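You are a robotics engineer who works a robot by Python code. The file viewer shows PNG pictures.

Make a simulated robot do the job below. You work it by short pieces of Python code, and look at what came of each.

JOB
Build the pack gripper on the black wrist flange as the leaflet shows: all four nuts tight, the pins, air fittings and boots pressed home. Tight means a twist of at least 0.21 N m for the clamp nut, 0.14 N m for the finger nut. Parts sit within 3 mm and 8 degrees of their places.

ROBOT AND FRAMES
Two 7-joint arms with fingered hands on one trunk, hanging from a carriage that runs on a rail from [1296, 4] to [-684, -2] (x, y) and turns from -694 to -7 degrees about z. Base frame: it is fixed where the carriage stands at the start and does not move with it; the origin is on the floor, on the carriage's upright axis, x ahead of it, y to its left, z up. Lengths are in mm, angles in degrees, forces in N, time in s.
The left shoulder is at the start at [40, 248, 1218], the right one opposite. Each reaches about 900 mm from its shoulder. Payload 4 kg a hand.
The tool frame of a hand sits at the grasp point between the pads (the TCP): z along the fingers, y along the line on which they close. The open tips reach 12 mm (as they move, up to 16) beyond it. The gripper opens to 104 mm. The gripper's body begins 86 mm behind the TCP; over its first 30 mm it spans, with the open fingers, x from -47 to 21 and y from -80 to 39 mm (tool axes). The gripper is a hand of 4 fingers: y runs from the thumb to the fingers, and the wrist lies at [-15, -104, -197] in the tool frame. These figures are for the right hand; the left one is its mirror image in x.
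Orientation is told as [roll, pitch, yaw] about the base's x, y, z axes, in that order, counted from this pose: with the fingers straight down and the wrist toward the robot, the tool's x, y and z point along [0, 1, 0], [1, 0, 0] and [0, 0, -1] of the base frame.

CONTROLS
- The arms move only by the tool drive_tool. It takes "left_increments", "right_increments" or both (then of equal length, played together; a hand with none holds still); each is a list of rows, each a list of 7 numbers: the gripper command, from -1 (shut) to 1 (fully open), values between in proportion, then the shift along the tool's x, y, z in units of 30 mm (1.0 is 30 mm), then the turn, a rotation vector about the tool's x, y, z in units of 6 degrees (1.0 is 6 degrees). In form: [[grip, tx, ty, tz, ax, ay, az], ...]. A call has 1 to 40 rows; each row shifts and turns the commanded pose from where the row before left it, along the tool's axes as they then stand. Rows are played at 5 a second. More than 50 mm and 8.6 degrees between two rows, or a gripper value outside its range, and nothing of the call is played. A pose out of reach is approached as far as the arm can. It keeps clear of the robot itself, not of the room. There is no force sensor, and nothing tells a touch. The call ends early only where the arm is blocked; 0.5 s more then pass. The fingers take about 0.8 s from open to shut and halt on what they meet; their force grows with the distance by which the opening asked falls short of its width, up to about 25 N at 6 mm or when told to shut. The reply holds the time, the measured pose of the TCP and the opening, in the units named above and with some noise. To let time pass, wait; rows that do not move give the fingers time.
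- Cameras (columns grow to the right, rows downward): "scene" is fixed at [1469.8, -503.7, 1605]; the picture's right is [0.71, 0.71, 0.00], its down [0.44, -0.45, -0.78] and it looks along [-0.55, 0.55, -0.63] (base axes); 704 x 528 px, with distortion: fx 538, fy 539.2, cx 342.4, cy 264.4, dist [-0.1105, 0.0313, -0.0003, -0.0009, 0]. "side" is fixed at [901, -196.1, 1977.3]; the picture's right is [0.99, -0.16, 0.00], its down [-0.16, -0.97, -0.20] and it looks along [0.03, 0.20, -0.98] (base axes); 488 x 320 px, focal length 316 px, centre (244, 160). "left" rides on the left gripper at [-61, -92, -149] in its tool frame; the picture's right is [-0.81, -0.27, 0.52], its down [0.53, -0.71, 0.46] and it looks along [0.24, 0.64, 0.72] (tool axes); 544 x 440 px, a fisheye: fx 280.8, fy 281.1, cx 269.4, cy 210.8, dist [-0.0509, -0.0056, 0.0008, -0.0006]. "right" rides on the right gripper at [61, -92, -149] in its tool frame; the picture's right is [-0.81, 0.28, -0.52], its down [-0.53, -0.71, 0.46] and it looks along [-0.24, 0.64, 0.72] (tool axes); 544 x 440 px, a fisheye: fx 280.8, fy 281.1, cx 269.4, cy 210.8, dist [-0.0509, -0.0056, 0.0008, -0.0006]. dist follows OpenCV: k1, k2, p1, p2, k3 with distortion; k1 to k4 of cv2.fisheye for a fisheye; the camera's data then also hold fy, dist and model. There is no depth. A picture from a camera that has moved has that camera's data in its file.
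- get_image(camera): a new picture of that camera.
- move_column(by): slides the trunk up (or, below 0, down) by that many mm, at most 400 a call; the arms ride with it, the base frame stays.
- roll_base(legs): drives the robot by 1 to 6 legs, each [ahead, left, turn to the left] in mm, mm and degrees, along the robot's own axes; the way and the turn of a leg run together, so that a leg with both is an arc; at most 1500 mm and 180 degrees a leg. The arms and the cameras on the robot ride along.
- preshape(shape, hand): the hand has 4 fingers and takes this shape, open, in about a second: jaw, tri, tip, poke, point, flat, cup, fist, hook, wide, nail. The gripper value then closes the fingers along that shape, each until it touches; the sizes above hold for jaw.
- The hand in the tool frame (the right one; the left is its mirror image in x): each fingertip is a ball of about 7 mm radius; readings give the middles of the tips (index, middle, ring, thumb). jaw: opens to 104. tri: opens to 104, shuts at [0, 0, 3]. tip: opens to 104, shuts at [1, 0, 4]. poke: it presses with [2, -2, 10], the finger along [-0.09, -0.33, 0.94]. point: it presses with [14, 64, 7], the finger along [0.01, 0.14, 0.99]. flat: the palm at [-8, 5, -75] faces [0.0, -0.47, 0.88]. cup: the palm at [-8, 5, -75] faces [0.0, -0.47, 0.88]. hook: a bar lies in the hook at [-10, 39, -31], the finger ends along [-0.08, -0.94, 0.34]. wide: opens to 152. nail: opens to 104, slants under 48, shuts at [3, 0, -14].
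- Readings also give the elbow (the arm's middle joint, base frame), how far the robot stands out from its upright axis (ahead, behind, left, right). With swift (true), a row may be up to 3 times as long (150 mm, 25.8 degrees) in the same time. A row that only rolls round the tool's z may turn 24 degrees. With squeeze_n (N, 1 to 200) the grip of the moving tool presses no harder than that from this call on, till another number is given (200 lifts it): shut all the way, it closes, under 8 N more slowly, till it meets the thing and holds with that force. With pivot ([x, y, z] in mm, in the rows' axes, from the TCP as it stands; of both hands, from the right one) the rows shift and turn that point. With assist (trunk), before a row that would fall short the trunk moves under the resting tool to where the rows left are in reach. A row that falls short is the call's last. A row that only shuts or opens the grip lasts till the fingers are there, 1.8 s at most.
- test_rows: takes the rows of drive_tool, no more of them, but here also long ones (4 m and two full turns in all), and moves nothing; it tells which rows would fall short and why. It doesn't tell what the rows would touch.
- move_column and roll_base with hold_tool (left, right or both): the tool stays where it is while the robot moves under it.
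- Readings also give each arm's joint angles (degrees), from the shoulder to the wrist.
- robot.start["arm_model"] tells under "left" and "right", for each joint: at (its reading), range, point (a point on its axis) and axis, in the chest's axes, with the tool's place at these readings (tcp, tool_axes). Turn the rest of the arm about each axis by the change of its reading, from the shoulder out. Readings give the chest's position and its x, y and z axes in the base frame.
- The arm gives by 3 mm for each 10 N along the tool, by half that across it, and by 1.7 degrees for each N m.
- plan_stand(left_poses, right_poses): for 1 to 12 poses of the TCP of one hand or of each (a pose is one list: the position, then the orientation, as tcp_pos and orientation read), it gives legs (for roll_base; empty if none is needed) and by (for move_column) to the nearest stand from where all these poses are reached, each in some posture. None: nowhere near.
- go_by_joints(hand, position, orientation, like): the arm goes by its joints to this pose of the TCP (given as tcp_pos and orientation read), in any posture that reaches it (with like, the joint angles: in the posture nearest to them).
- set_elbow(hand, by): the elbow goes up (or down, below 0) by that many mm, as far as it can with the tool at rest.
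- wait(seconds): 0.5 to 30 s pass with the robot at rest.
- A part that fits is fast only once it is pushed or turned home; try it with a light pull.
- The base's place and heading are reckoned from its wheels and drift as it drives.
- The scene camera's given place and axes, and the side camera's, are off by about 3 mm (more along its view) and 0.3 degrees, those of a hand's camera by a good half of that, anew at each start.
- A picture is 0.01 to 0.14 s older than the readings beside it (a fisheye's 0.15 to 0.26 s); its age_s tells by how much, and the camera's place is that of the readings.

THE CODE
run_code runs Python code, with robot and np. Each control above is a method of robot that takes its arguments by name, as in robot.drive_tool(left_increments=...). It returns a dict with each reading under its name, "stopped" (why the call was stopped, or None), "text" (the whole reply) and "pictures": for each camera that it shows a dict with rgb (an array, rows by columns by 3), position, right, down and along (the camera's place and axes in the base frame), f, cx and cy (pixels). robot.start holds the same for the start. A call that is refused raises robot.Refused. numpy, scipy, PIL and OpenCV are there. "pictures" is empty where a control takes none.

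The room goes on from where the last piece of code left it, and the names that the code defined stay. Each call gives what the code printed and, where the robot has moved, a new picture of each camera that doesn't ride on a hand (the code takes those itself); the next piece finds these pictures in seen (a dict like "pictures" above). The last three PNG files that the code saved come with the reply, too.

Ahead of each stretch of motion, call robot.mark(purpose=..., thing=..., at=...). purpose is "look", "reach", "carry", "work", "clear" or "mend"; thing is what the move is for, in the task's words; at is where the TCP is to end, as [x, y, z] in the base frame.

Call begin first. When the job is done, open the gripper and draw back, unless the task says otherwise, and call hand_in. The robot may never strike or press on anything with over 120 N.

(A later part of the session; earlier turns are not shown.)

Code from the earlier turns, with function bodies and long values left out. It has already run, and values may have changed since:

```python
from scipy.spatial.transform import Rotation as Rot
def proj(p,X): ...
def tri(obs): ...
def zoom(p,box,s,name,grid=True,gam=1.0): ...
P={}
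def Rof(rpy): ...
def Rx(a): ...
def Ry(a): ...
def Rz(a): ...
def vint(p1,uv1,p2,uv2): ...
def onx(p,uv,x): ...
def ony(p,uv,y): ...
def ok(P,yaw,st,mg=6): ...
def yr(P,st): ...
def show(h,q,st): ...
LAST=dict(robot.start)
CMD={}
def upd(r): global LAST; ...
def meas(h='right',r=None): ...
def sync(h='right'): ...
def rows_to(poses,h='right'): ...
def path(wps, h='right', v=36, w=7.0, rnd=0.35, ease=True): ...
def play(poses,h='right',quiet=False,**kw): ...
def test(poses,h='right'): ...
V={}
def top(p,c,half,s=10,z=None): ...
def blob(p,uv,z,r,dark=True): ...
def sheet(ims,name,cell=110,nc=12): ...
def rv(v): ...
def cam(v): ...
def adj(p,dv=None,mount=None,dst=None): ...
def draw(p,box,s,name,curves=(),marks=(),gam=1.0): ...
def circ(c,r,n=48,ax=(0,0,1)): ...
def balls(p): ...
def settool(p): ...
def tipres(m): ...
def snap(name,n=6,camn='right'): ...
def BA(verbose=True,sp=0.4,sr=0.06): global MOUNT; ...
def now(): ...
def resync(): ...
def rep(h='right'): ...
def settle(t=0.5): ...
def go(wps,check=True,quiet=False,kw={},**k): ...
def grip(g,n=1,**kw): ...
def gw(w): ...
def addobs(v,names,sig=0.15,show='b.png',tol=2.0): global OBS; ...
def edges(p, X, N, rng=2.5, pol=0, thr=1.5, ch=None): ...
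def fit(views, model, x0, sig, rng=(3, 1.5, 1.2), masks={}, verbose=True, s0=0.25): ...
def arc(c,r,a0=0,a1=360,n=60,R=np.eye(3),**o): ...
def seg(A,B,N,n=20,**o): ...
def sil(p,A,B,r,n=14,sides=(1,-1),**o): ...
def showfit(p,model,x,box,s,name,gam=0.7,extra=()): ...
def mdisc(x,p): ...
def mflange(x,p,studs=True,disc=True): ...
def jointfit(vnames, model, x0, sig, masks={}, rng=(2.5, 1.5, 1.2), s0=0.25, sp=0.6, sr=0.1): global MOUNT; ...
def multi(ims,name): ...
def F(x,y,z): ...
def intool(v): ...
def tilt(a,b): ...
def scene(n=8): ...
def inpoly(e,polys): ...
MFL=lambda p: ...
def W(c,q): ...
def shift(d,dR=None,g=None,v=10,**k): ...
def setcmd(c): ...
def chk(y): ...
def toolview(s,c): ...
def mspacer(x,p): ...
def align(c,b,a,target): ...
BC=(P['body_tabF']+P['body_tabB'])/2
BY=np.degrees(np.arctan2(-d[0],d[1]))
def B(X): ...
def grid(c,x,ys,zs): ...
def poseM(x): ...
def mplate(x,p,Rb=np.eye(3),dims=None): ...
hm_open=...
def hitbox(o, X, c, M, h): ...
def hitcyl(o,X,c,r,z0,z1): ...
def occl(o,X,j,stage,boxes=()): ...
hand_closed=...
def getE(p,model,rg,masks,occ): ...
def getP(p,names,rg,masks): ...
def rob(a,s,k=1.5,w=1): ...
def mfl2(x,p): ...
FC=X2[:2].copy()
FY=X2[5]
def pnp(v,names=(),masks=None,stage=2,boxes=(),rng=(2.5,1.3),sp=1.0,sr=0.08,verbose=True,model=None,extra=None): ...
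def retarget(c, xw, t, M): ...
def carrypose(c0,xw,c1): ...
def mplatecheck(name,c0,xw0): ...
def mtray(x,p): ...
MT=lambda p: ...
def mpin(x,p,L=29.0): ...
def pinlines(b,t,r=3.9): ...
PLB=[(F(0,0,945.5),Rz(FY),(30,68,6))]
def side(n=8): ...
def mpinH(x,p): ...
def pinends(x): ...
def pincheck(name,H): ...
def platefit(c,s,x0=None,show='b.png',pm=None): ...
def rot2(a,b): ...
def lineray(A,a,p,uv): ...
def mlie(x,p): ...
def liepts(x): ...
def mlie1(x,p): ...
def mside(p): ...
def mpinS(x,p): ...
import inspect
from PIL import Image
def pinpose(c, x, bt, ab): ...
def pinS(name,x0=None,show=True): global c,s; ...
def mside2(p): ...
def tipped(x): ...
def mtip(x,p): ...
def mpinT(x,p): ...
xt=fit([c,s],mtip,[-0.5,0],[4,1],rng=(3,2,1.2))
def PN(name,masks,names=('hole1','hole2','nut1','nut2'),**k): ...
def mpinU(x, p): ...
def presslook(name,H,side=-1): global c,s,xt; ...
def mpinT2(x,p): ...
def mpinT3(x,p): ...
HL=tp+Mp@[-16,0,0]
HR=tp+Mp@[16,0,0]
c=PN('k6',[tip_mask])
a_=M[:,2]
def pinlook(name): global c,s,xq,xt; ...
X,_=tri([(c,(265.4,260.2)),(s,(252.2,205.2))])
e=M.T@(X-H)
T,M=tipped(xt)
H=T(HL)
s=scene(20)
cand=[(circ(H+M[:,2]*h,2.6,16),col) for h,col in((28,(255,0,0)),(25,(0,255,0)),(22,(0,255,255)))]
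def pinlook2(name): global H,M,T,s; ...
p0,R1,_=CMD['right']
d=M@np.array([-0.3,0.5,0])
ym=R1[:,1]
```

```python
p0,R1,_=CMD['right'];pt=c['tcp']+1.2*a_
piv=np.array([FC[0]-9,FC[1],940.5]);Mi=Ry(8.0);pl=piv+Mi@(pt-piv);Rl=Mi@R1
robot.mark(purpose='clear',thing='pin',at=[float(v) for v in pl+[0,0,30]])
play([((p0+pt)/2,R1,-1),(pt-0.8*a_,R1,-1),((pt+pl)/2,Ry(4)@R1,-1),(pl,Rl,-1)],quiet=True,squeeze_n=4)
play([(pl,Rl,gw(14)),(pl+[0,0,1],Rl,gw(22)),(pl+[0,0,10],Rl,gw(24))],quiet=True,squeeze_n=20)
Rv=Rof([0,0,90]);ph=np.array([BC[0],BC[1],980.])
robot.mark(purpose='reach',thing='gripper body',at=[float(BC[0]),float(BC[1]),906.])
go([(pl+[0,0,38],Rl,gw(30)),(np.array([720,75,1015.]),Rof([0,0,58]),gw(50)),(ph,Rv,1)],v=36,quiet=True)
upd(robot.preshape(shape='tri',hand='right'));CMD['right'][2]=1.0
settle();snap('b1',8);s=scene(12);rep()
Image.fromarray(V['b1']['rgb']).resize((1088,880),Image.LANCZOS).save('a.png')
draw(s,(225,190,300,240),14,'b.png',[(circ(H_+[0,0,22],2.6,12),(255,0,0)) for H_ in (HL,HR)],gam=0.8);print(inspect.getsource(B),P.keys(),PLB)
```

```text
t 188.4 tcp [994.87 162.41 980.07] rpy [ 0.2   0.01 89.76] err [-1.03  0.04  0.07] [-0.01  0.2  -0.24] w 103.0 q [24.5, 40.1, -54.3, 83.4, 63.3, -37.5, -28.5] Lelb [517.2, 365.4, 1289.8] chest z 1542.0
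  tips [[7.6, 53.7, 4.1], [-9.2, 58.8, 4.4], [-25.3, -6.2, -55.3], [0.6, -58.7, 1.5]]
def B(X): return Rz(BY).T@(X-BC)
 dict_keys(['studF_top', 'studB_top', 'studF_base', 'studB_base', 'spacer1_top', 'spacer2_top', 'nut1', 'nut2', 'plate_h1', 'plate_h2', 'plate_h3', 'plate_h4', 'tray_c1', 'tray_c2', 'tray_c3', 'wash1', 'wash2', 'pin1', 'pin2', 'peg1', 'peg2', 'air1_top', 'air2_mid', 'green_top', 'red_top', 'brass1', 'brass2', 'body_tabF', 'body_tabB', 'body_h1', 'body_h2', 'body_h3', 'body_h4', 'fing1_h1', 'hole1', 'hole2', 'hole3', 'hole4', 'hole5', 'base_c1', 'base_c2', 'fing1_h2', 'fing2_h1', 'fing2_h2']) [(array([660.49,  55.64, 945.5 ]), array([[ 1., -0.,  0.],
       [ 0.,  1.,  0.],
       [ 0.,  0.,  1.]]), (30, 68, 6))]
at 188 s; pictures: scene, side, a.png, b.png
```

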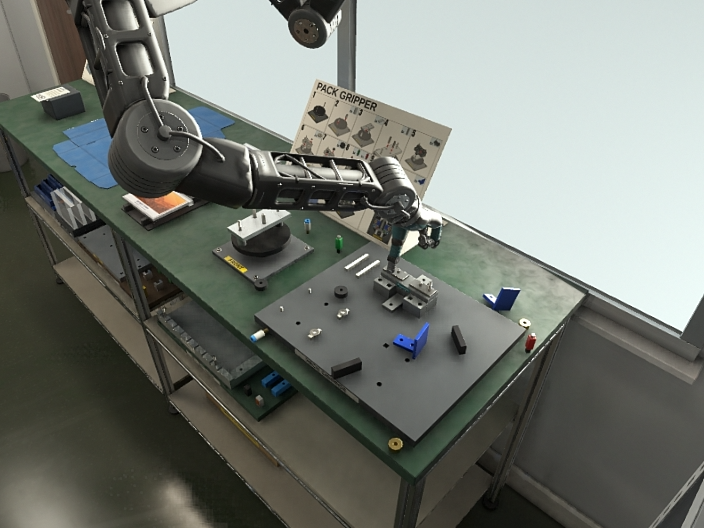

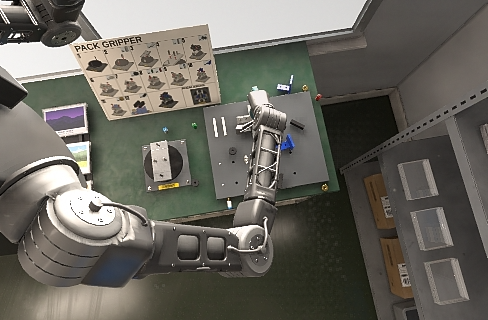

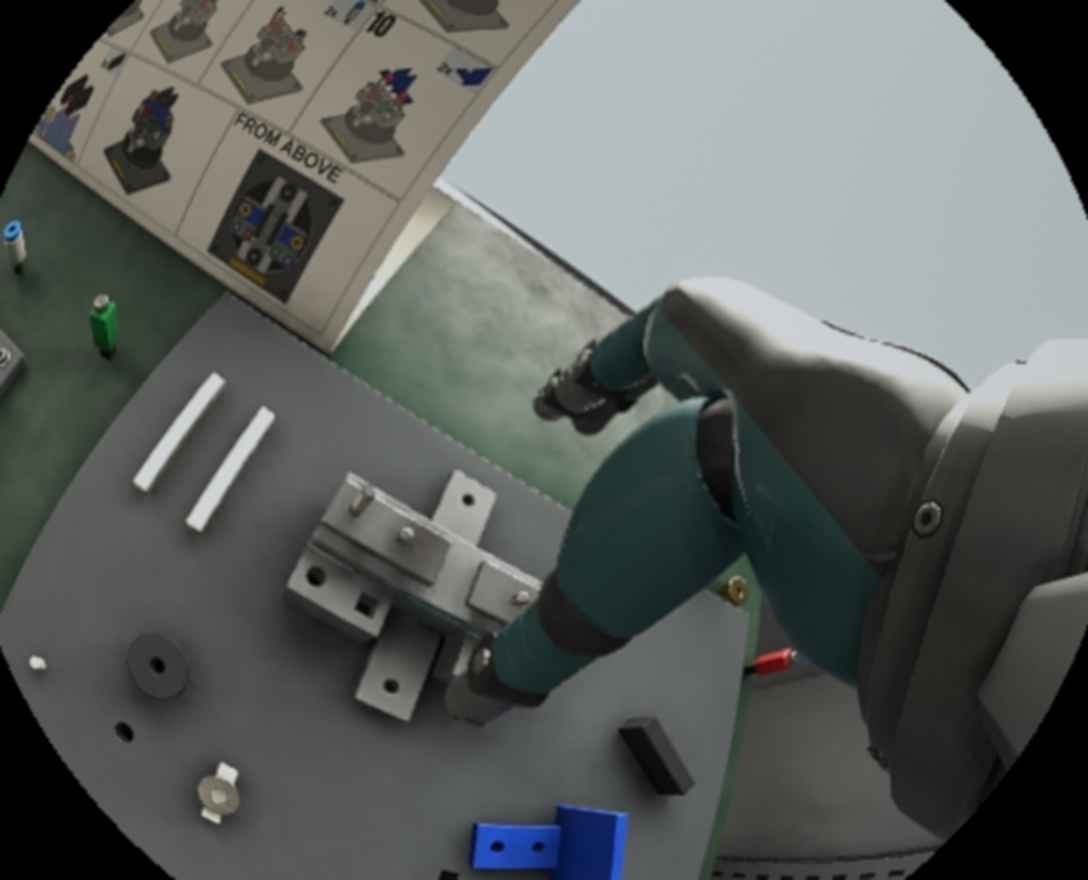

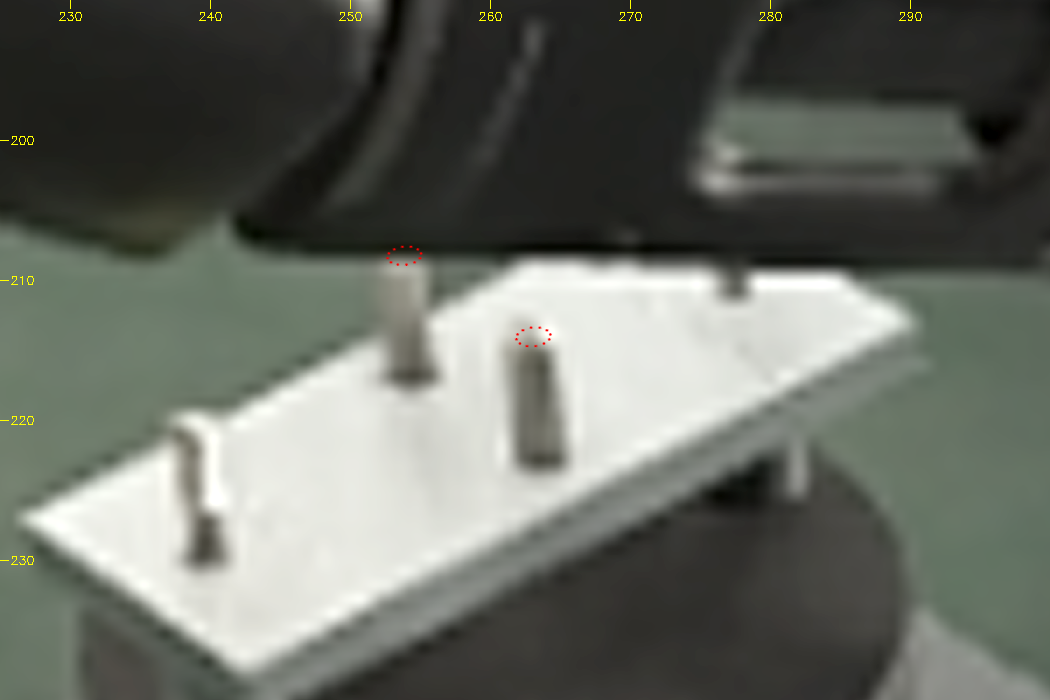

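```python
c=pnp('b1',['hole2','nut2','body_tabF','body_tabB','body_h1','fing1_h1'],masks=[hm_open],boxes=PLB,extra=MT,model=lambda p:[])
print({k:B(P[k]) for k in P if k.startswith('body')},BC,BY)
BD=dict(tw=12.,ty=64.,tt=8.,hx=60.,hy=16.,hz=34.5,bx=18.,by=37.5,bz=25.5,hole=52.,rx=51.,ry=27.2,sx=27.,jz=40.5,jy=10.,jx0=8.,jx1=60.,sz=64.5,stx=50.,px=28.,pz=48.5)
def bodyedges(D):
    d=type('o',(),D);E={}
    for sy,nm in((-1,'F'),(1,'B')):
        E['tab'+nm+'end']=seg([-d.tw+1,sy*d.ty,d.tt],[d.tw-1,sy*d.ty,d.tt],[0,sy,0],14)
        for sx,n2 in((-1,'L'),(1,'R')): E['tab'+nm+n2]=seg([sx*d.tw,sy*40,d.tt],[sx*d.tw,sy*(d.ty-1),d.tt],[sx,0,0],14)
        E['tab'+nm+'hole']=arc([0,sy*d.hole,d.tt],3.2,0,360,16,pol=1,thr=3)
    for sx,n2 in((-1,'L'),(1,'R')):
        E['rh'+n2]=arc([sx*d.rx,-d.ry,d.bz],4.1,0,360,18,pol=1,thr=3)
        E['blk'+n2+'front']=seg([sx*(d.bx+1),-d.by,d.bz],[sx*(d.hx-1),-d.by,d.bz],[0,-1,0],20)
        E['blk'+n2+'out']=seg([sx*d.hx,-d.by+1,d.bz],[sx*d.hx,-d.hy-2,d.bz],[sx,0,0],12)
        E['blk'+n2+'in']=seg([sx*d.bx,-d.by+1,d.bz],[sx*d.bx,-d.hy-2,d.bz],[-sx,0,0],12)
        E['blk'+n2+'frontbot']=seg([sx*(d.bx+1),-d.by,0],[sx*(d.hx-1),-d.by,0],[0,-1,0],20)
        E['end'+n2]=seg([sx*d.hx,-d.hy+1,d.hz],[sx*d.hx,d.hy-1,d.hz],[sx,0,0],14)
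        E['back'+n2]=seg([sx*14,d.hy,d.hz],[sx*(d.hx-1),d.hy,d.hz],[0,1,0],20)
        E['front'+n2]=seg([sx*20,-d.hy,d.hz],[sx*(d.hx-1),-d.hy,d.hz],[0,-1,0],20)
        E['jaw'+n2+'in']=seg([sx*d.jx0,-d.jy+1,d.jz],[sx*d.jx0,d.jy-1,d.jz],[-sx,0,0],10)
        E['jaw'+n2+'front']=seg([sx*(d.jx0+1),-d.jy,d.jz],[sx*(d.jx1-1),-d.jy,d.jz],[0,-1,0],20)
        E['jaw'+n2+'back']=seg([sx*(d.jx0+1),d.jy,d.jz],[sx*(d.jx1-1),d.jy,d.jz],[0,1,0],20)
        E['jaw'+n2+'out']=seg([sx*d.jx1,-d.jy+1,d.jz],[sx*d.jx1,d.jy-1,d.jz],[sx,0,0],10)
        for k,(a,b,N) in enumerate((((-1,-1),(1,-1),(0,-1,0)),((1,-1),(1,1),(1,0,0)),((1,1),(-1,1),(0,1,0)),((-1,1),(-1,-1),(-1,0,0)))):
            A=np.array([sx*d.sx+4.2*a[0],-d.ry+4.2*a[1],d.bz]);B_=np.array([sx*d.sx+4.2*b[0],-d.ry+4.2*b[1],d.bz]);E['sq'+n2+str(k)]=seg(A+.15*(B_-A),B_+.15*(A-B_),N,5,pol=1,thr=3)
    return E
def mbody(keys,D=None):
    E=bodyedges(D or BD)
    def m(x,p):
        t,M=poseM(x);ks=keys['hand' if 'tcp' in p else 'scene'] if isinstance(keys,dict) else keys
        return [(t+E[k][0]@M.T,E[k][1]@M.T,E[k][2]) for k in ks]
    return m
xB=np.array([BC[0],BC[1],878.3,0,0,BY]);allk=list(bodyedges(BD))
showfit(c,mbody(allk),xB,(130,220,290,370),6.5,'a.png',0.8);u=proj(s,[*BC[:2],895])[0].astype(int);showfit(s,mbody(allk),xB,(u[0]-45,u[1]-38,u[0]+45,u[1]+32),13,'b.png',0.8);
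```

```text
b1 dv [ 0.35  0.86  0.23 -0.07  0.06  0.05] sd [0.12 0.14 0.12] edges 95 0.12 pts {'hole2': (0.1, -0.2), 'nut2': (0.2, 0.0), 'body_tabF': (0.1, 0.1), 'body_tabB': (0.2, 0.2), 'body_h1': (-0.1, -0.1), 'fing1_h1': (0.2, -0.1)} tcp [995.22 163.27 980.29] rpy [ 0.26  0.08 89.81]
{'body_tabF': array([ -0.  , -51.98,   8.13]), 'body_tabB': array([-0.  , 51.98,  8.17]), 'body_h1': array([-51.24, -27.38,  25.32]), 'body_h2': array([-27.1 , -27.22,  25.32]), 'body_h3': array([ 26.77, -27.13,  25.29]), 'body_h4': array([ 51.16, -27.2 ,  25.33])} [995.89 162.37 878.2 ] 0.1772485967954386
at 188 s; pictures: a.png, b.png
```

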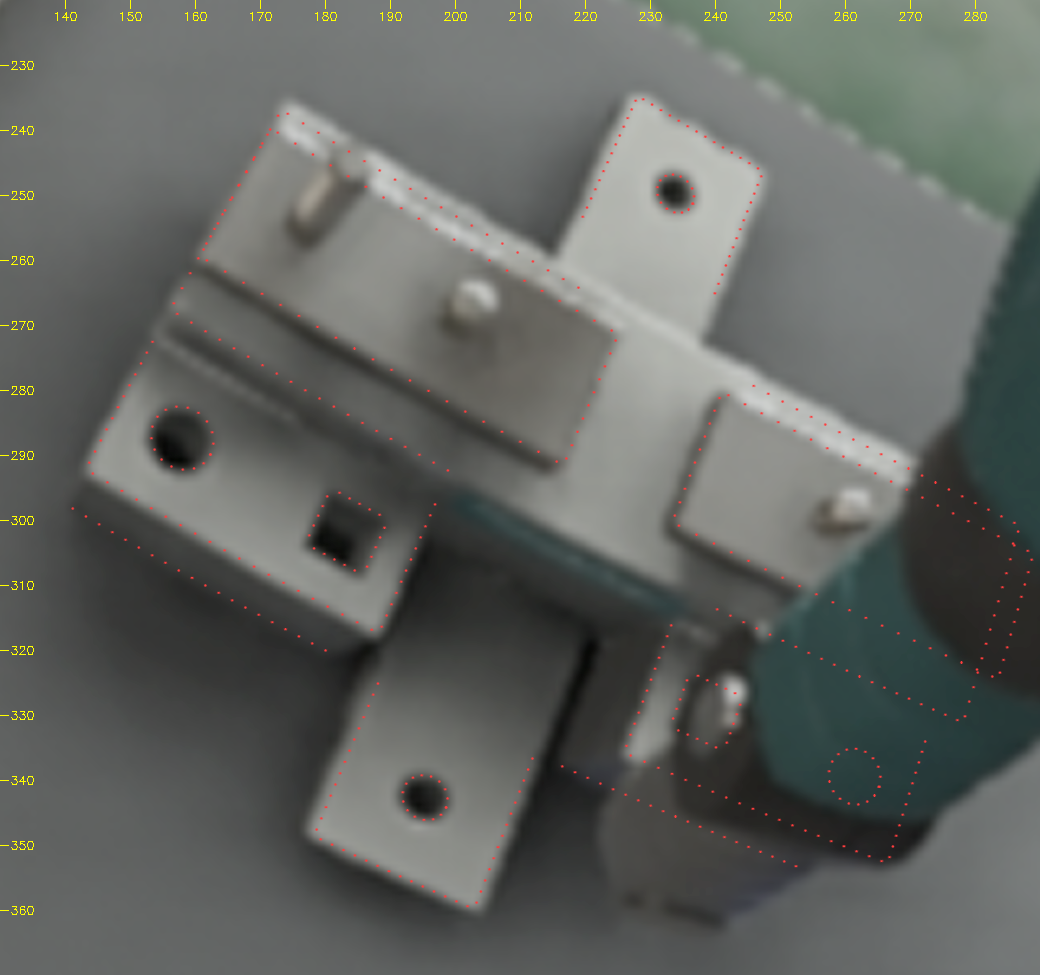

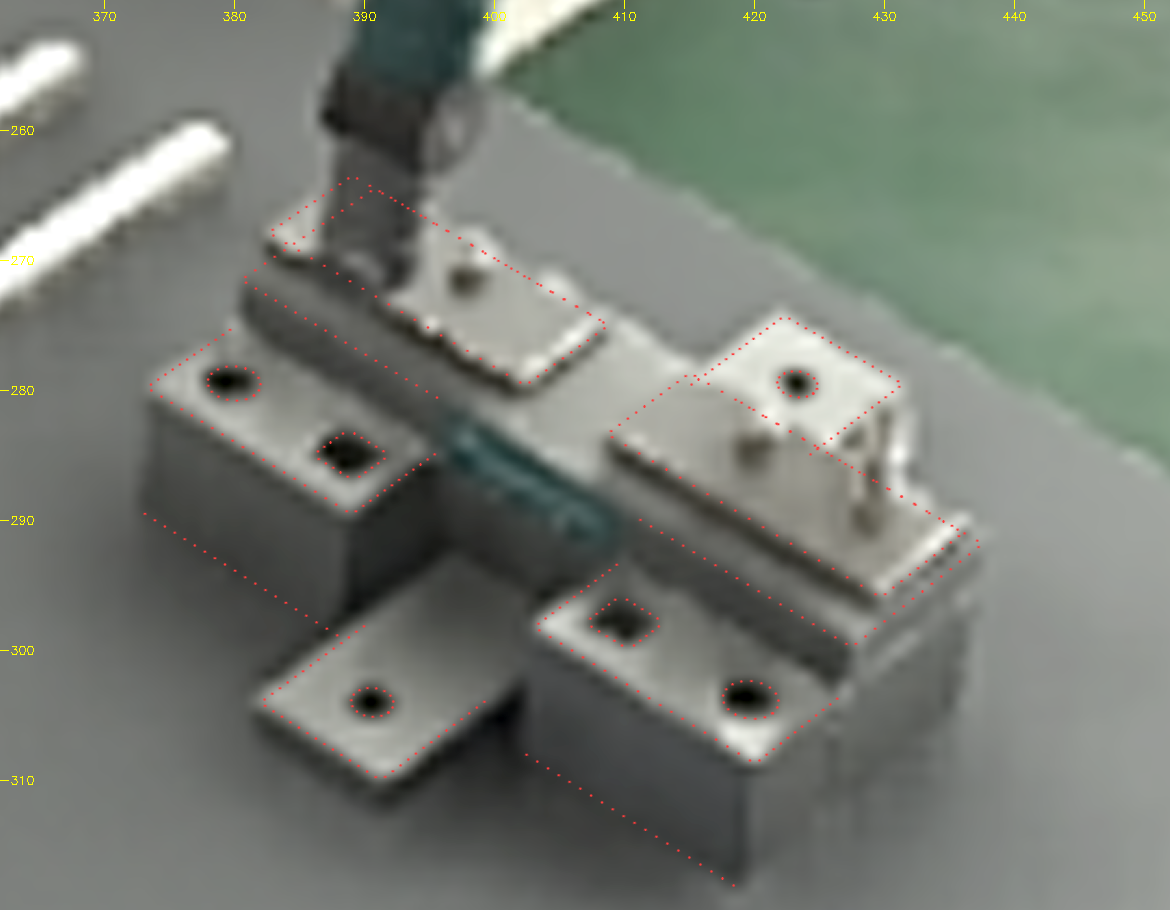

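```python
kh=['tabFend','tabFL','tabFR','tabFhole','tabBend','tabBL','tabBR','tabBhole','rhL','blkLfront','blkLout','blkLin','endL','backL','jawLin','jawLfront','jawRin','sqL0','sqL1','sqL2','sqL3']
ks=['tabFend','tabFL','tabFR','tabFhole','tabBend','tabBhole','rhL','rhR','blkLfront','blkLout','blkLin','blkRfront','blkRout','blkRin','endR','jawRfront','jawRout','jawLin','sqL0','sqL1','sqL2','sqL3','sqR0','sqR1','sqR2','sqR3']
dk=['tw','ty','tt','hx','hy','hz','bx','by','bz','rx','ry','sx','jz','jy','jx0','jx1']
def mfull(x,p):
    D=dict(BD);D.update(dict(zip(dk,x[6:])));return mbody({'hand':kh,'scene':ks},D)(x[:6],p)
xf=fit([c,s],mfull,[*xB,*[BD[k] for k in dk]],[.5,.5,.01,.01,.01,.5]+[0.7]*len(dk),rng=(1.5,1.2))
BD.update(dict(zip(dk,xf[6:])));xB=xf[:6];print({k:round(BD[k],2) for k in dk})
setcmd(c);Rg=Rof([0,0,90+xB[5]]);pg=np.array([xB[0],xB[1],878.3+27.5])
go([(pg+[0,0,45],Rg,gw(56)),(pg+[0,0,20],Rg,gw(52)),(pg,Rg,gw(50))],v=14,quiet=True);settle()
snap('b2',8);s=scene(12);c=pnp('b2',['hole2','nut2','body_tabF','body_tabB','body_h1','fing1_h1'],masks=[hand_closed],boxes=PLB,extra=MT,model=lambda p:[]);print(c['tcp']-pg,LAST['right_fingertips'])
showfit(c,mbody(allk),xB,(100,130,360,400),3.8,'a.png',0.8);showfit(s,mbody(allk),xB,(u[0]-45,u[1]-38,u[0]+45,u[1]+32),13,'b.png',0.8);
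```

```text
fit [995.8  162.28 878.3   -0.     0.     0.19  13.06  64.25   8.01  60.12  16.41  34.65  17.91  37.96  25.98  51.14  27.76  27.03  40.97  10.17   7.87  60.13] sd [0.06 0.11 0.01 0.01 0.01 0.06 0.07 0.12 0.17 0.11 0.41 0.59 0.13 0.16 0.17 0.14 0.17 0.14 0.3  0.2  0.15 0.36] n [14, 13, 14, 16, 14, 14, 14, 16, 18, 20, 12, 12, 14, 2, 10, 20, 9, 5, 5, 5, 5, 14, 14, 14, 16, 14, 16, 18, 18, 20, 7, 12, 20, 12, 12, 3, 20, 10, 10, 5, 5, 5, 5, 5, 5, 5, 5] med|r| [0.05, 0.17, 0.05, 0.1, 0.18, 0.12, 0.11, 0.19, 0.11, 0.04, 0.14, 0.14, 0.51, 0.13, 0.06, 0.11, 0.93, 0.05, 0.05, 0.04, 0.12, 0.12, 0.05, 0.04, 0.13, 0.06, 0.13, 0.22, 0.22, 0.05, 0.07, 0.08, 0.06, 0.17, 0.08, 0.2, 0.05, 0.07, 0.03, 0.04, 0.08, 0.02, 0.19, 0.18, 0.04, 0.07, 0.09]
{'tw': np.float64(13.06), 'ty': np.float64(64.25), 'tt': np.float64(8.01), 'hx': np.float64(60.12), 'hy': np.float64(16.41), 'hz': np.float64(34.65), 'bx': np.float64(17.91), 'by': np.float64(37.96), 'bz': np.float64(25.98), 'rx': np.float64(51.14), 'ry': np.float64(27.76), 'sx': np.float64(27.03), 'jz': np.float64(40.97), 'jy': np.float64(10.17), 'jx0': np.float64(7.87), 'jx1': np.float64(60.13)}
b2 dv [-0.03  0.46 -0.08 -0.03  0.02  0.01] sd [0.09 0.1  0.11] edges 56 0.12 pts {'hole2': (0.1, -0.3), 'nut2': (0.4, 0.1), 'body_tabF': (0.1, 0.1), 'body_h1': (-0.1, -0.0)} tcp [996.09 161.97 905.39] rpy [-0.32  0.09 90.35]
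[ 0.29 -0.31 -0.41] [[8.2, 32.3, 3.7], [-8.7, 31.9, 4.0], [-25.3, -6.2, -55.3], [-0.1, -32.4, 2.4]]
at 191 s; pictures: scene, side, a.png, b.png
```

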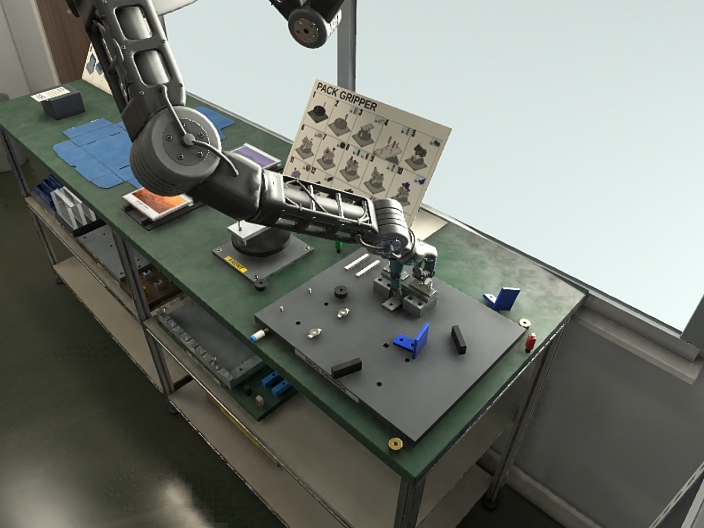

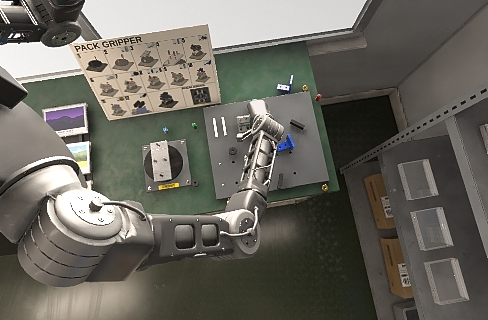

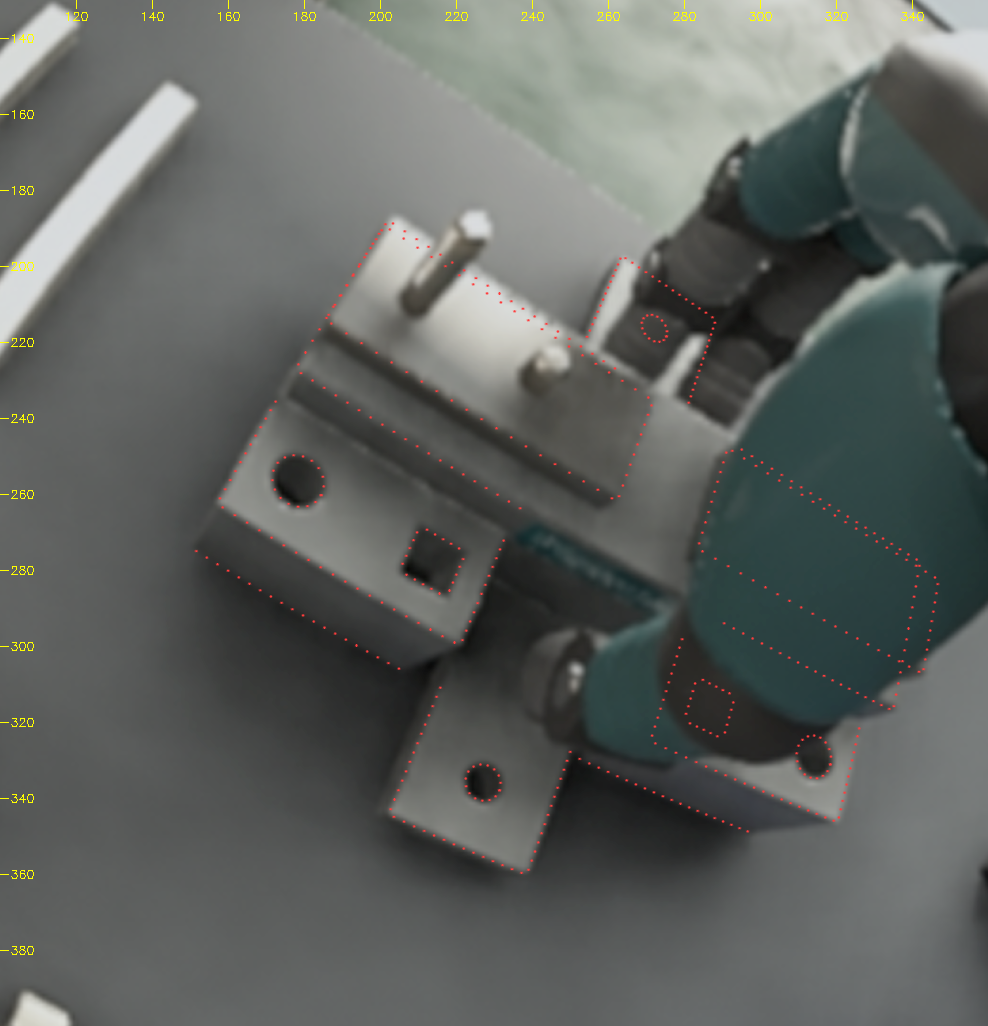

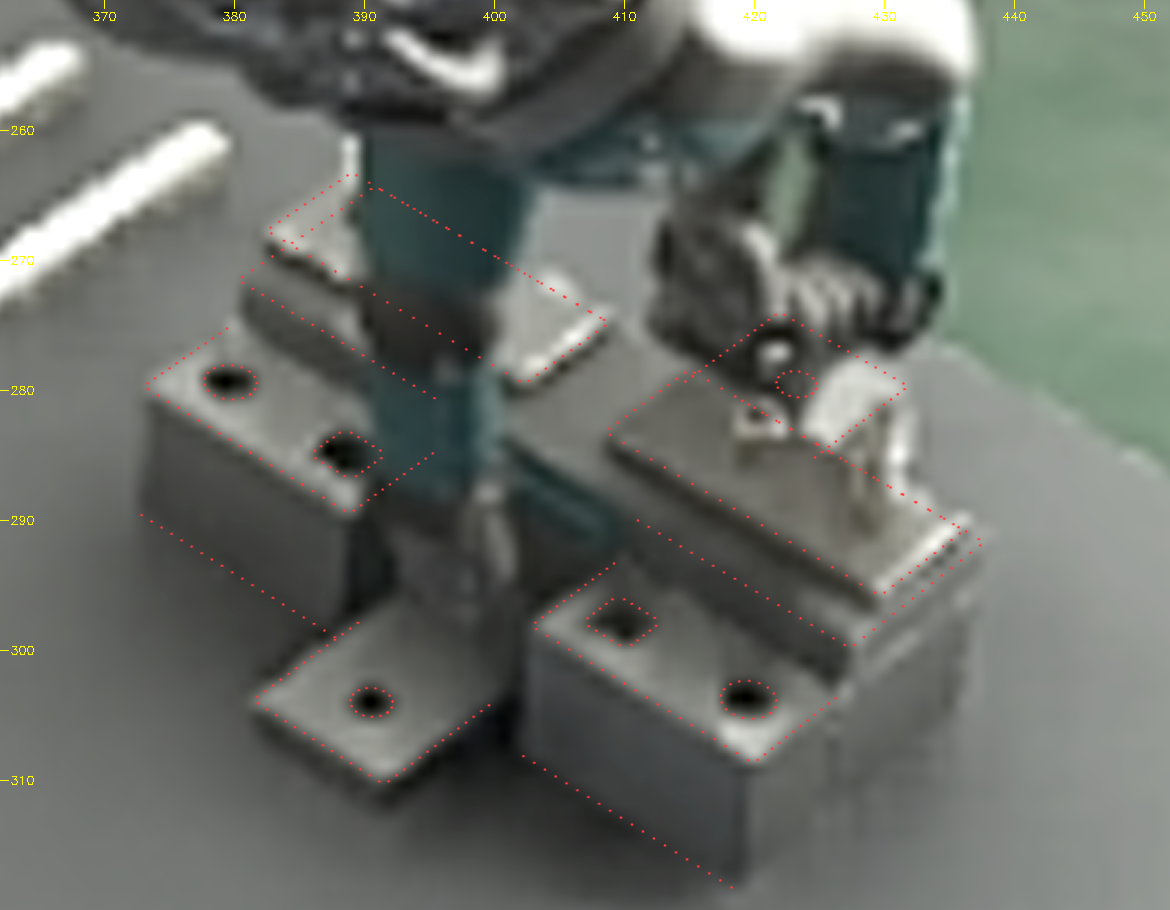

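```python
kh2=['tabFend','tabFL','tabFR','tabFhole','tabBL','rhL','rhR','blkLfront','blkLout','blkLin','blkRfront','blkRout','sqL0','sqL1','sqL2','sqL3','jawLfront','jawLin','endL']
hm_body=[(544,130),(335,138),(295,160),(272,190),(262,215),(275,226),(290,243),(280,285),(262,290),(238,293),(236,318),(250,329),(280,336),(305,332),(310,320),(340,318),(380,290),(430,345),(435,400),(544,440)]
x1=fit([c],mbody(kh2),xB,[2,2,2,2,2,2],masks={0:[hm_body]},rng=(1.5,1.2));print('bias',x1-xB);BIASB=x1-xB
robot.mark(purpose='carry',thing='gripper body',at=[float(FC[0]),float(FC[1]),978.])
p0,R0,_=CMD['right']
play([(p0,R0,gw(40)),(p0,R0,-1)],quiet=True,squeeze_n=22)
go([(p0+[0,0,25],R0,-1)],v=7,quiet=True);settle()
snap('b3',8);s=scene(12);c=pnp('b3',['hole2','nut2','fing1_h1','hole1'],masks=[hand_closed],boxes=PLB,extra=MT,model=lambda p:[]);print(c['tcp']-CMD['right'][0],LAST['right_fingertips'],LAST['right_grip_width'])
x0=xB.copy();x0[:3]+=c['tcp']-cam('b2')['tcp']
x1=fit([c],mbody(kh2),x0,[2,2,2,2,2,2],masks={0:[hm_body]},rng=(4,2,1.2))
showfit(c,mbody(allk),x1,(100,130,360,400),3.8,'a.png',0.8);showfit(s,mbody(allk),x1,(u[0]-45,u[1]-45,u[0]+45,u[1]+25),13,'b.png',0.8);
```

```text
fit [995.71 162.41 878.83   0.3    0.02   0.22] sd [0.13 0.11 0.27 0.25 0.14 0.08] n [14, 14, 13, 16, 14, 18, 13, 20, 12, 12, 12, 12, 5, 5, 5, 5, 20, 10, 7] med|r| [0.09, 0.14, 0.03, 0.26, 0.13, 0.21, 0.17, 0.06, 0.24, 0.12, 0.04, 0.16, 0.43, 0.12, 0.08, 0.13, 0.39, 0.12, 0.96]
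bias [-0.09  0.13  0.53  0.3   0.02  0.03]
b3 dv [-0.01  0.85  0.37 -0.01  0.1   0.01] sd [0.15 0.12 0.12] edges 67 0.13 pts {'hole2': (0.1, -0.2), 'nut2': (0.2, 0.1), 'fing1_h1': (-0.0, 0.0)} tcp [995.55 162.1  930.86] rpy [-0.29  0.09 90.35]
[-0.24 -0.17  0.06] [[8.2, 22.6, 4.2], [-9.1, 21.8, 4.5], [-25.0, -4.8, -65.0], [0.1, -20.1, 3.7]] 26.8
fit [995.41 161.7  903.25   0.16   0.05  -0.32] sd [0.14 0.12 0.33 0.29 0.17 0.09] n [14, 13, 13, 16, 14, 18, 18, 20, 12, 12, 13, 11, 5, 5, 5, 5, 20, 8, 11] med|r| [0.14, 0.15, 0.14, 0.33, 0.12, 0.12, 0.28, 0.13, 0.36, 0.18, 0.07, 0.08, 0.44, 0.1, 0.2, 0.12, 0.27, 0.64, 0.98]
at 194 s; pictures: scene, side, a.png, b.png
```

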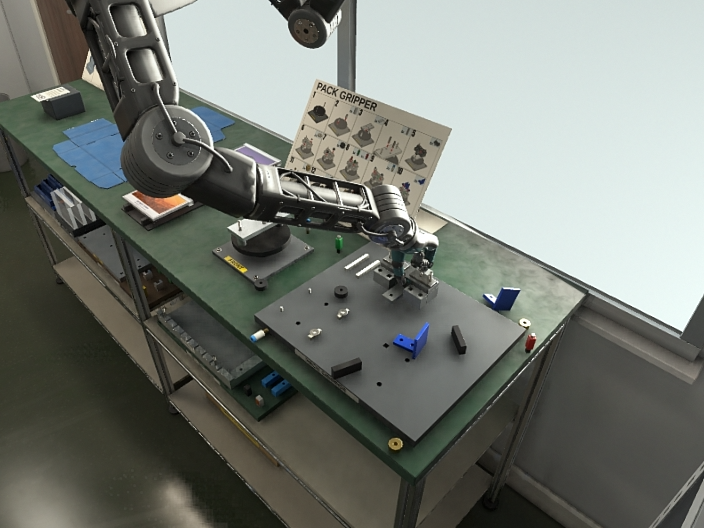

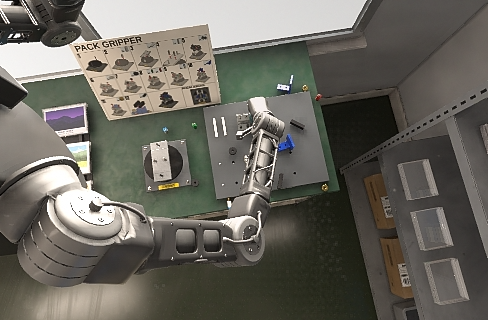

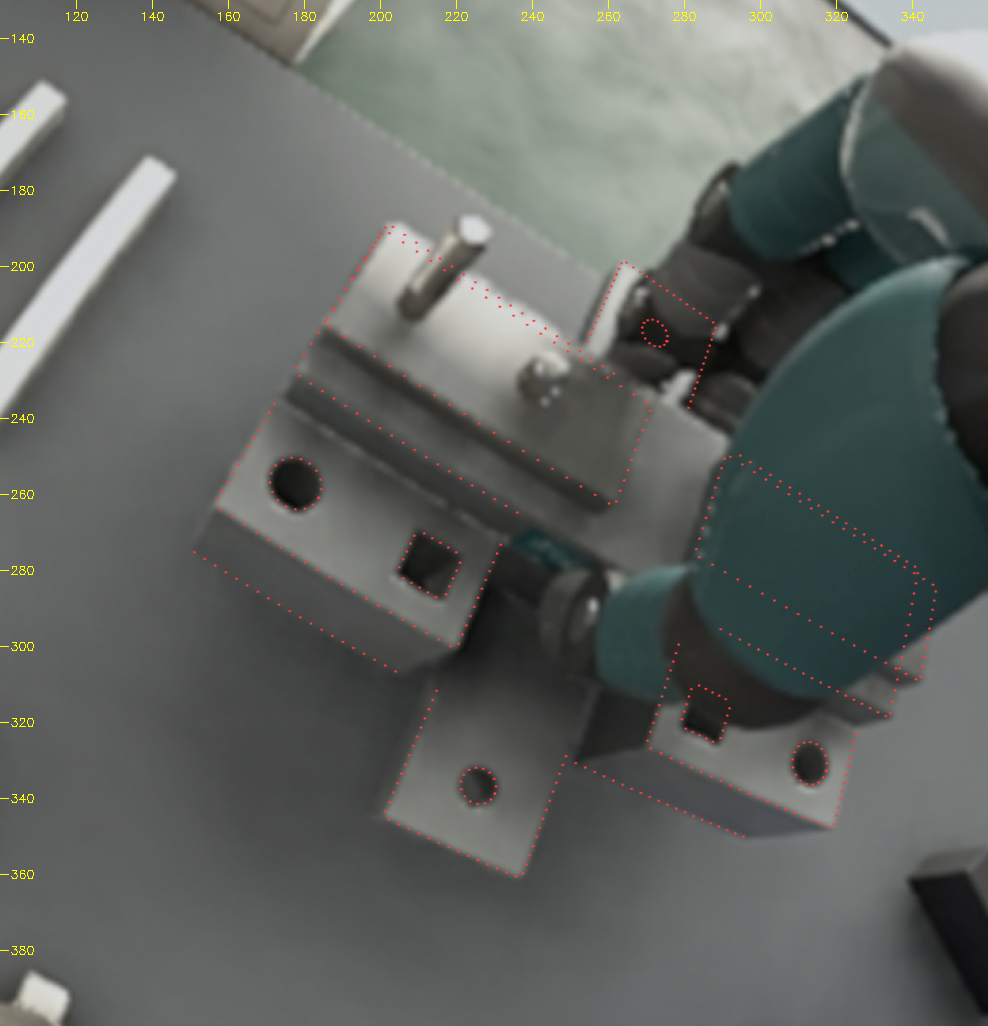

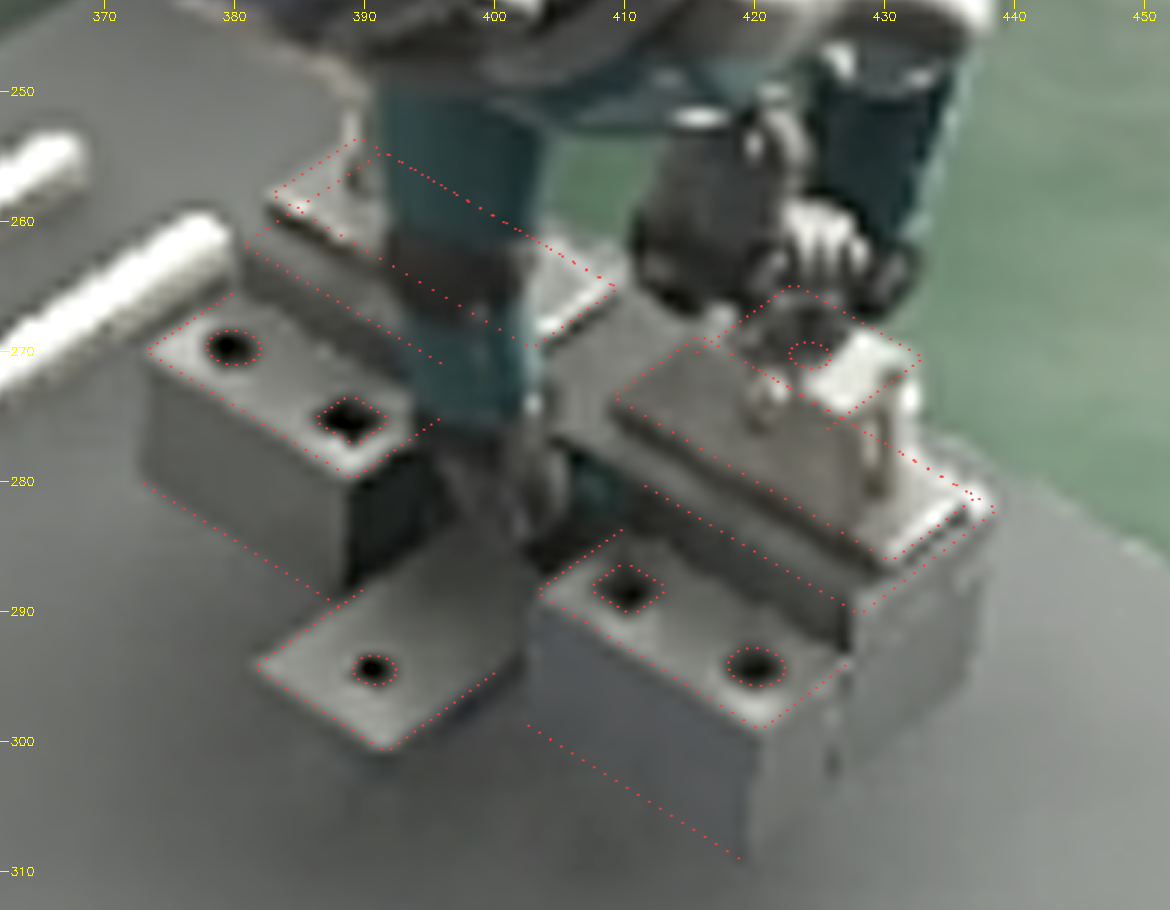

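```python
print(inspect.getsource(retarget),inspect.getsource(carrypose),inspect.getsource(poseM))
setcmd(c);xh=x1-BIASB
def bodyto(c,x,t,M=None):
    t0,M0=poseM(x);dR=(Rz(FY) if M is None else M)@M0.T;return np.array(t,float)+dR@(c['tcp']-t0),dR@c['R']
def inhand(c,x):
    t0,M0=poseM(x);return c['R'].T@(t0-c['tcp']),c['R'].T@M0
def predict(c,h):
    t=W(c,h[0]);M=c['R']@h[1];return np.array([*t,*np.degrees(Rot.from_matrix(M).as_rotvec())])
hb_=inhand(c,xh)
p_,R_=bodyto(c,xh,[FC[0],FC[1],981.5])
go([(np.array([960,152,985.]),R_,-1),(np.array([800,100,1018.]),R_,-1),(p_+[25,8,8],R_,-1),(p_,R_,-1)],v=30,quiet=True);settle()
snap('b4',8);s=scene(12)
Image.fromarray(V['b4']['rgb']).resize((1088,880),Image.LANCZOS).save('a.png');zoom(s,(205,150,315,270),8,'b.png',gam=0.8);
```

```text
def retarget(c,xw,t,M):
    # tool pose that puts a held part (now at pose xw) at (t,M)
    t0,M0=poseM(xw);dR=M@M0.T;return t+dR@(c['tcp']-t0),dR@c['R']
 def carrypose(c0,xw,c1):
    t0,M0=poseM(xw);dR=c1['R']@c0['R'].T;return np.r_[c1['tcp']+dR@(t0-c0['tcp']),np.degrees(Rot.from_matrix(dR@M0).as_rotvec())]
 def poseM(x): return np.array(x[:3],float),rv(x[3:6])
at 198 s; pictures: scene, side, a.png, b.png
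```

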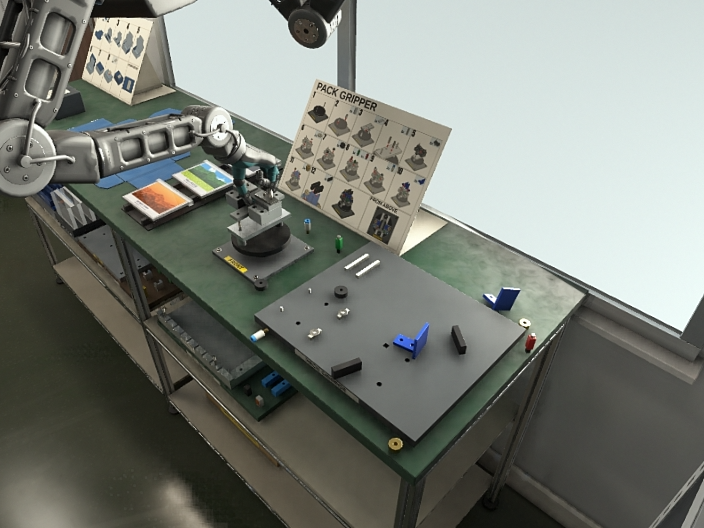

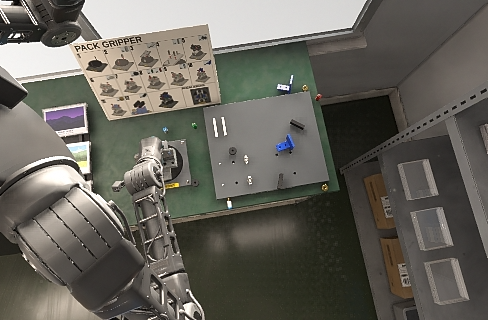

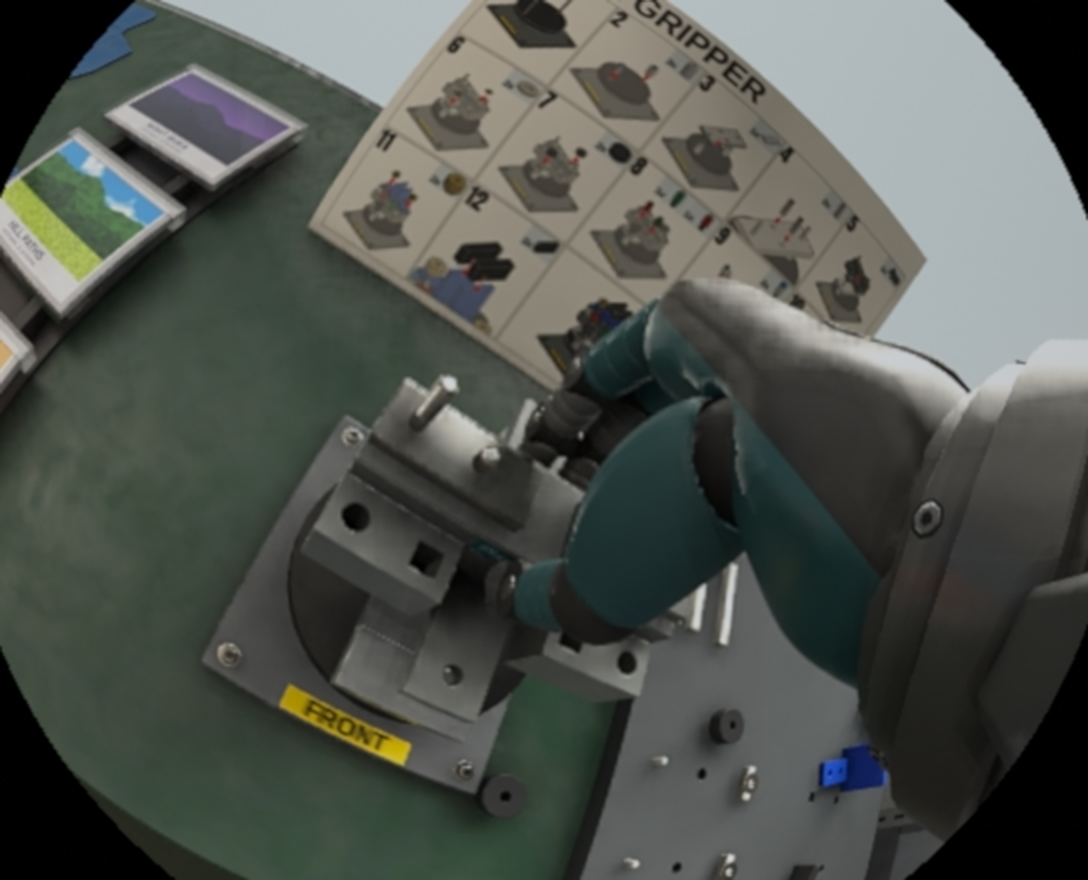

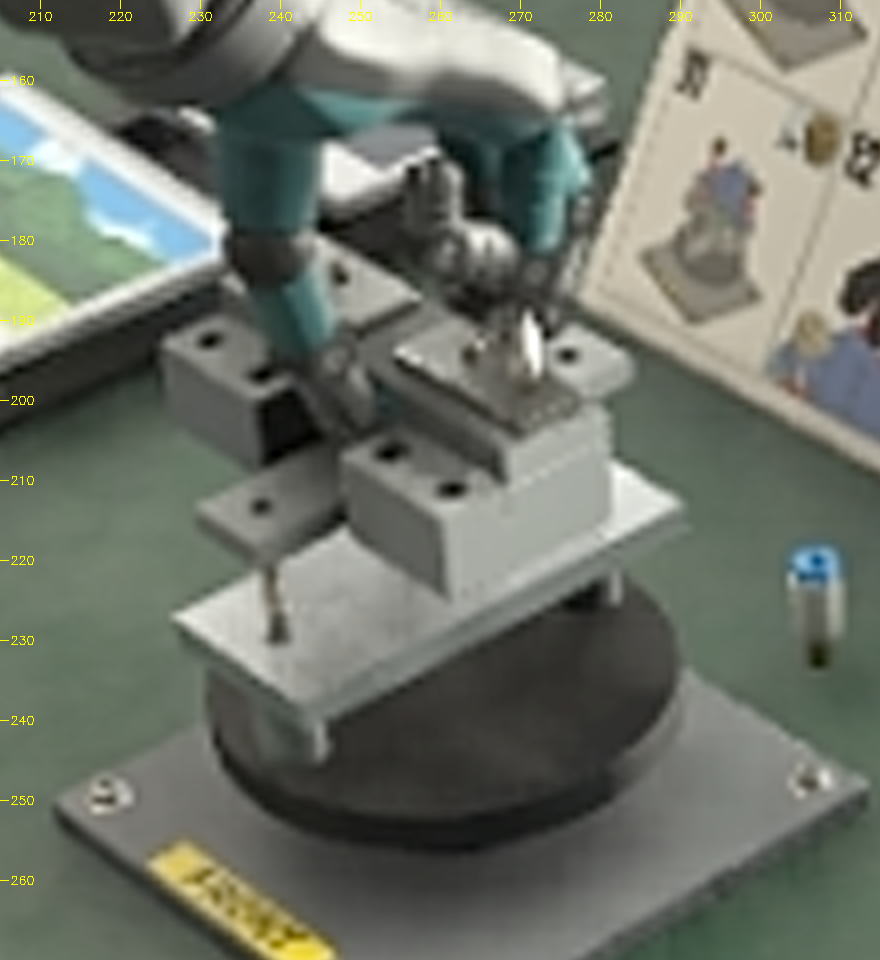

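```python
bm=[(544,130),(335,138),(295,160),(265,196),(252,212),(226,184),(200,186),(148,276),(185,302),(205,310),(198,348),(238,363),(254,330),(320,352),(330,322),(380,290),(430,345),(435,400),(544,440)]
ks2=['tabFend','tabFL','tabFR','tabFhole','tabBend','tabBhole','tabBR','rhL','rhR','blkLfront','blkLout','blkRfront','blkRin','blkRfrontbot','blkLfrontbot','jawRfront','sqR0','sqR1','sqR2','sqR3']
def bodylook(name,x0=None,show=True):
    global c,s,xh,hb_
    if name not in V: snap(name,8);s=scene(12)
    c=PN(name,[bm]);x0=predict(c,hb_)+BIASB
    xa=fit([c],mbody(kh2),x0,[2,2,2,2,2,2],masks={0:[hm_body]},rng=(3,2,1.2))-BIASB
    xh=fit([c,s],mbody({'hand':kh2,'scene':ks2}),xa,[2,2,2,2,2,2],masks={0:[hm_body]},rng=(1.5,1.2));hb_=inhand(c,xh)
    for nm,x in(('hand',xa),('both',xh)):
        t,M=poseM(x);print(nm,'front hole-stud',t+M@[0,-52,0]-F(0,-52.05,975.3),'back',t+M@[0,52,0]-F(0,52.05,975.3),'rot',x[3:])
    print('give',c['tcp']-CMD['right'][0],LAST['right_fingertips'])
    if show: multi([showfit(c,mbody(allk),xh,(140,180,340,380),4.5,'a.png',0.8,extra=[(circ(F(0,-52.05,975.3),2.8,16),(0,255,0))]),showfit(s,mbody(ks2),xh,(220,175,295,250),12,'a.png',0.8)],'a.png')
bodylook('b4')
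```

```text
b4 dv [ 0.4   1.05 -1.15 -0.01  0.07  0.05] sd [0.15 0.18 0.24] edges 180 0.14 pts {'hole1': (-0.0, -0.2), 'hole2': (-0.0, -0.2), 'nut1': (0.2, -0.1), 'nut2': (-0.1, 0.1)} tcp [ 660.02   56.82 1010.81] rpy [ 0.01 -0.05 90.82]
fit [660.1   56.52 982.44   0.17   0.1    0.32] sd [0.14 0.14 0.3  0.28 0.16 0.08] n [14, 14, 14, 15, 14, 18, 18, 20, 12, 12, 13, 11, 5, 5, 5, 5, 16, 10, 13] med|r| [0.26, 0.2, 0.15, 0.24, 0.17, 0.12, 0.28, 0.11, 0.7, 0.18, 0.06, 0.07, 0.54, 0.29, 0.09, 0.08, 0.42, 0.2, 0.62]
fit [659.83  56.36 982.96   0.27   0.36   0.4 ] sd [0.07 0.09 0.11 0.13 0.11 0.06] n [14, 14, 14, 15, 14, 18, 18, 20, 12, 12, 13, 11, 5, 5, 5, 5, 18, 10, 10, 14, 13, 14, 16, 14, 16, 10, 18, 18, 19, 10, 20, 10, 19, 17, 18, 5, 5, 5, 5] med|r| [0.4, 0.21, 0.11, 0.21, 0.11, 0.11, 0.24, 0.14, 0.51, 0.18, 0.06, 0.05, 0.55, 0.25, 0.1, 0.07, 0.56, 0.26, 0.58, 0.07, 0.06, 0.05, 0.15, 0.05, 0.11, 0.17, 0.15, 0.15, 0.14, 0.19, 0.04, 0.06, 0.09, 0.11, 0.23, 0.11, 0.13, 0.21, 0.15]
hand front hole-stud [-0.21  0.79  6.73] back [-0.39  0.69  6.5 ] rot [-0.12  0.07  0.3 ]
both front hole-stud [-0.48  0.77  7.42] back [-0.85  0.67  7.9 ] rot [0.27 0.36 0.4 ]
give [-0.51  0.71  1.18] [[8.2, 22.6, 4.2], [-9.1, 21.8, 4.5], [-25.3, -4.5, -64.6], [0.1, -20.1, 3.7]]
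at 198 s; pictures: a.png
```

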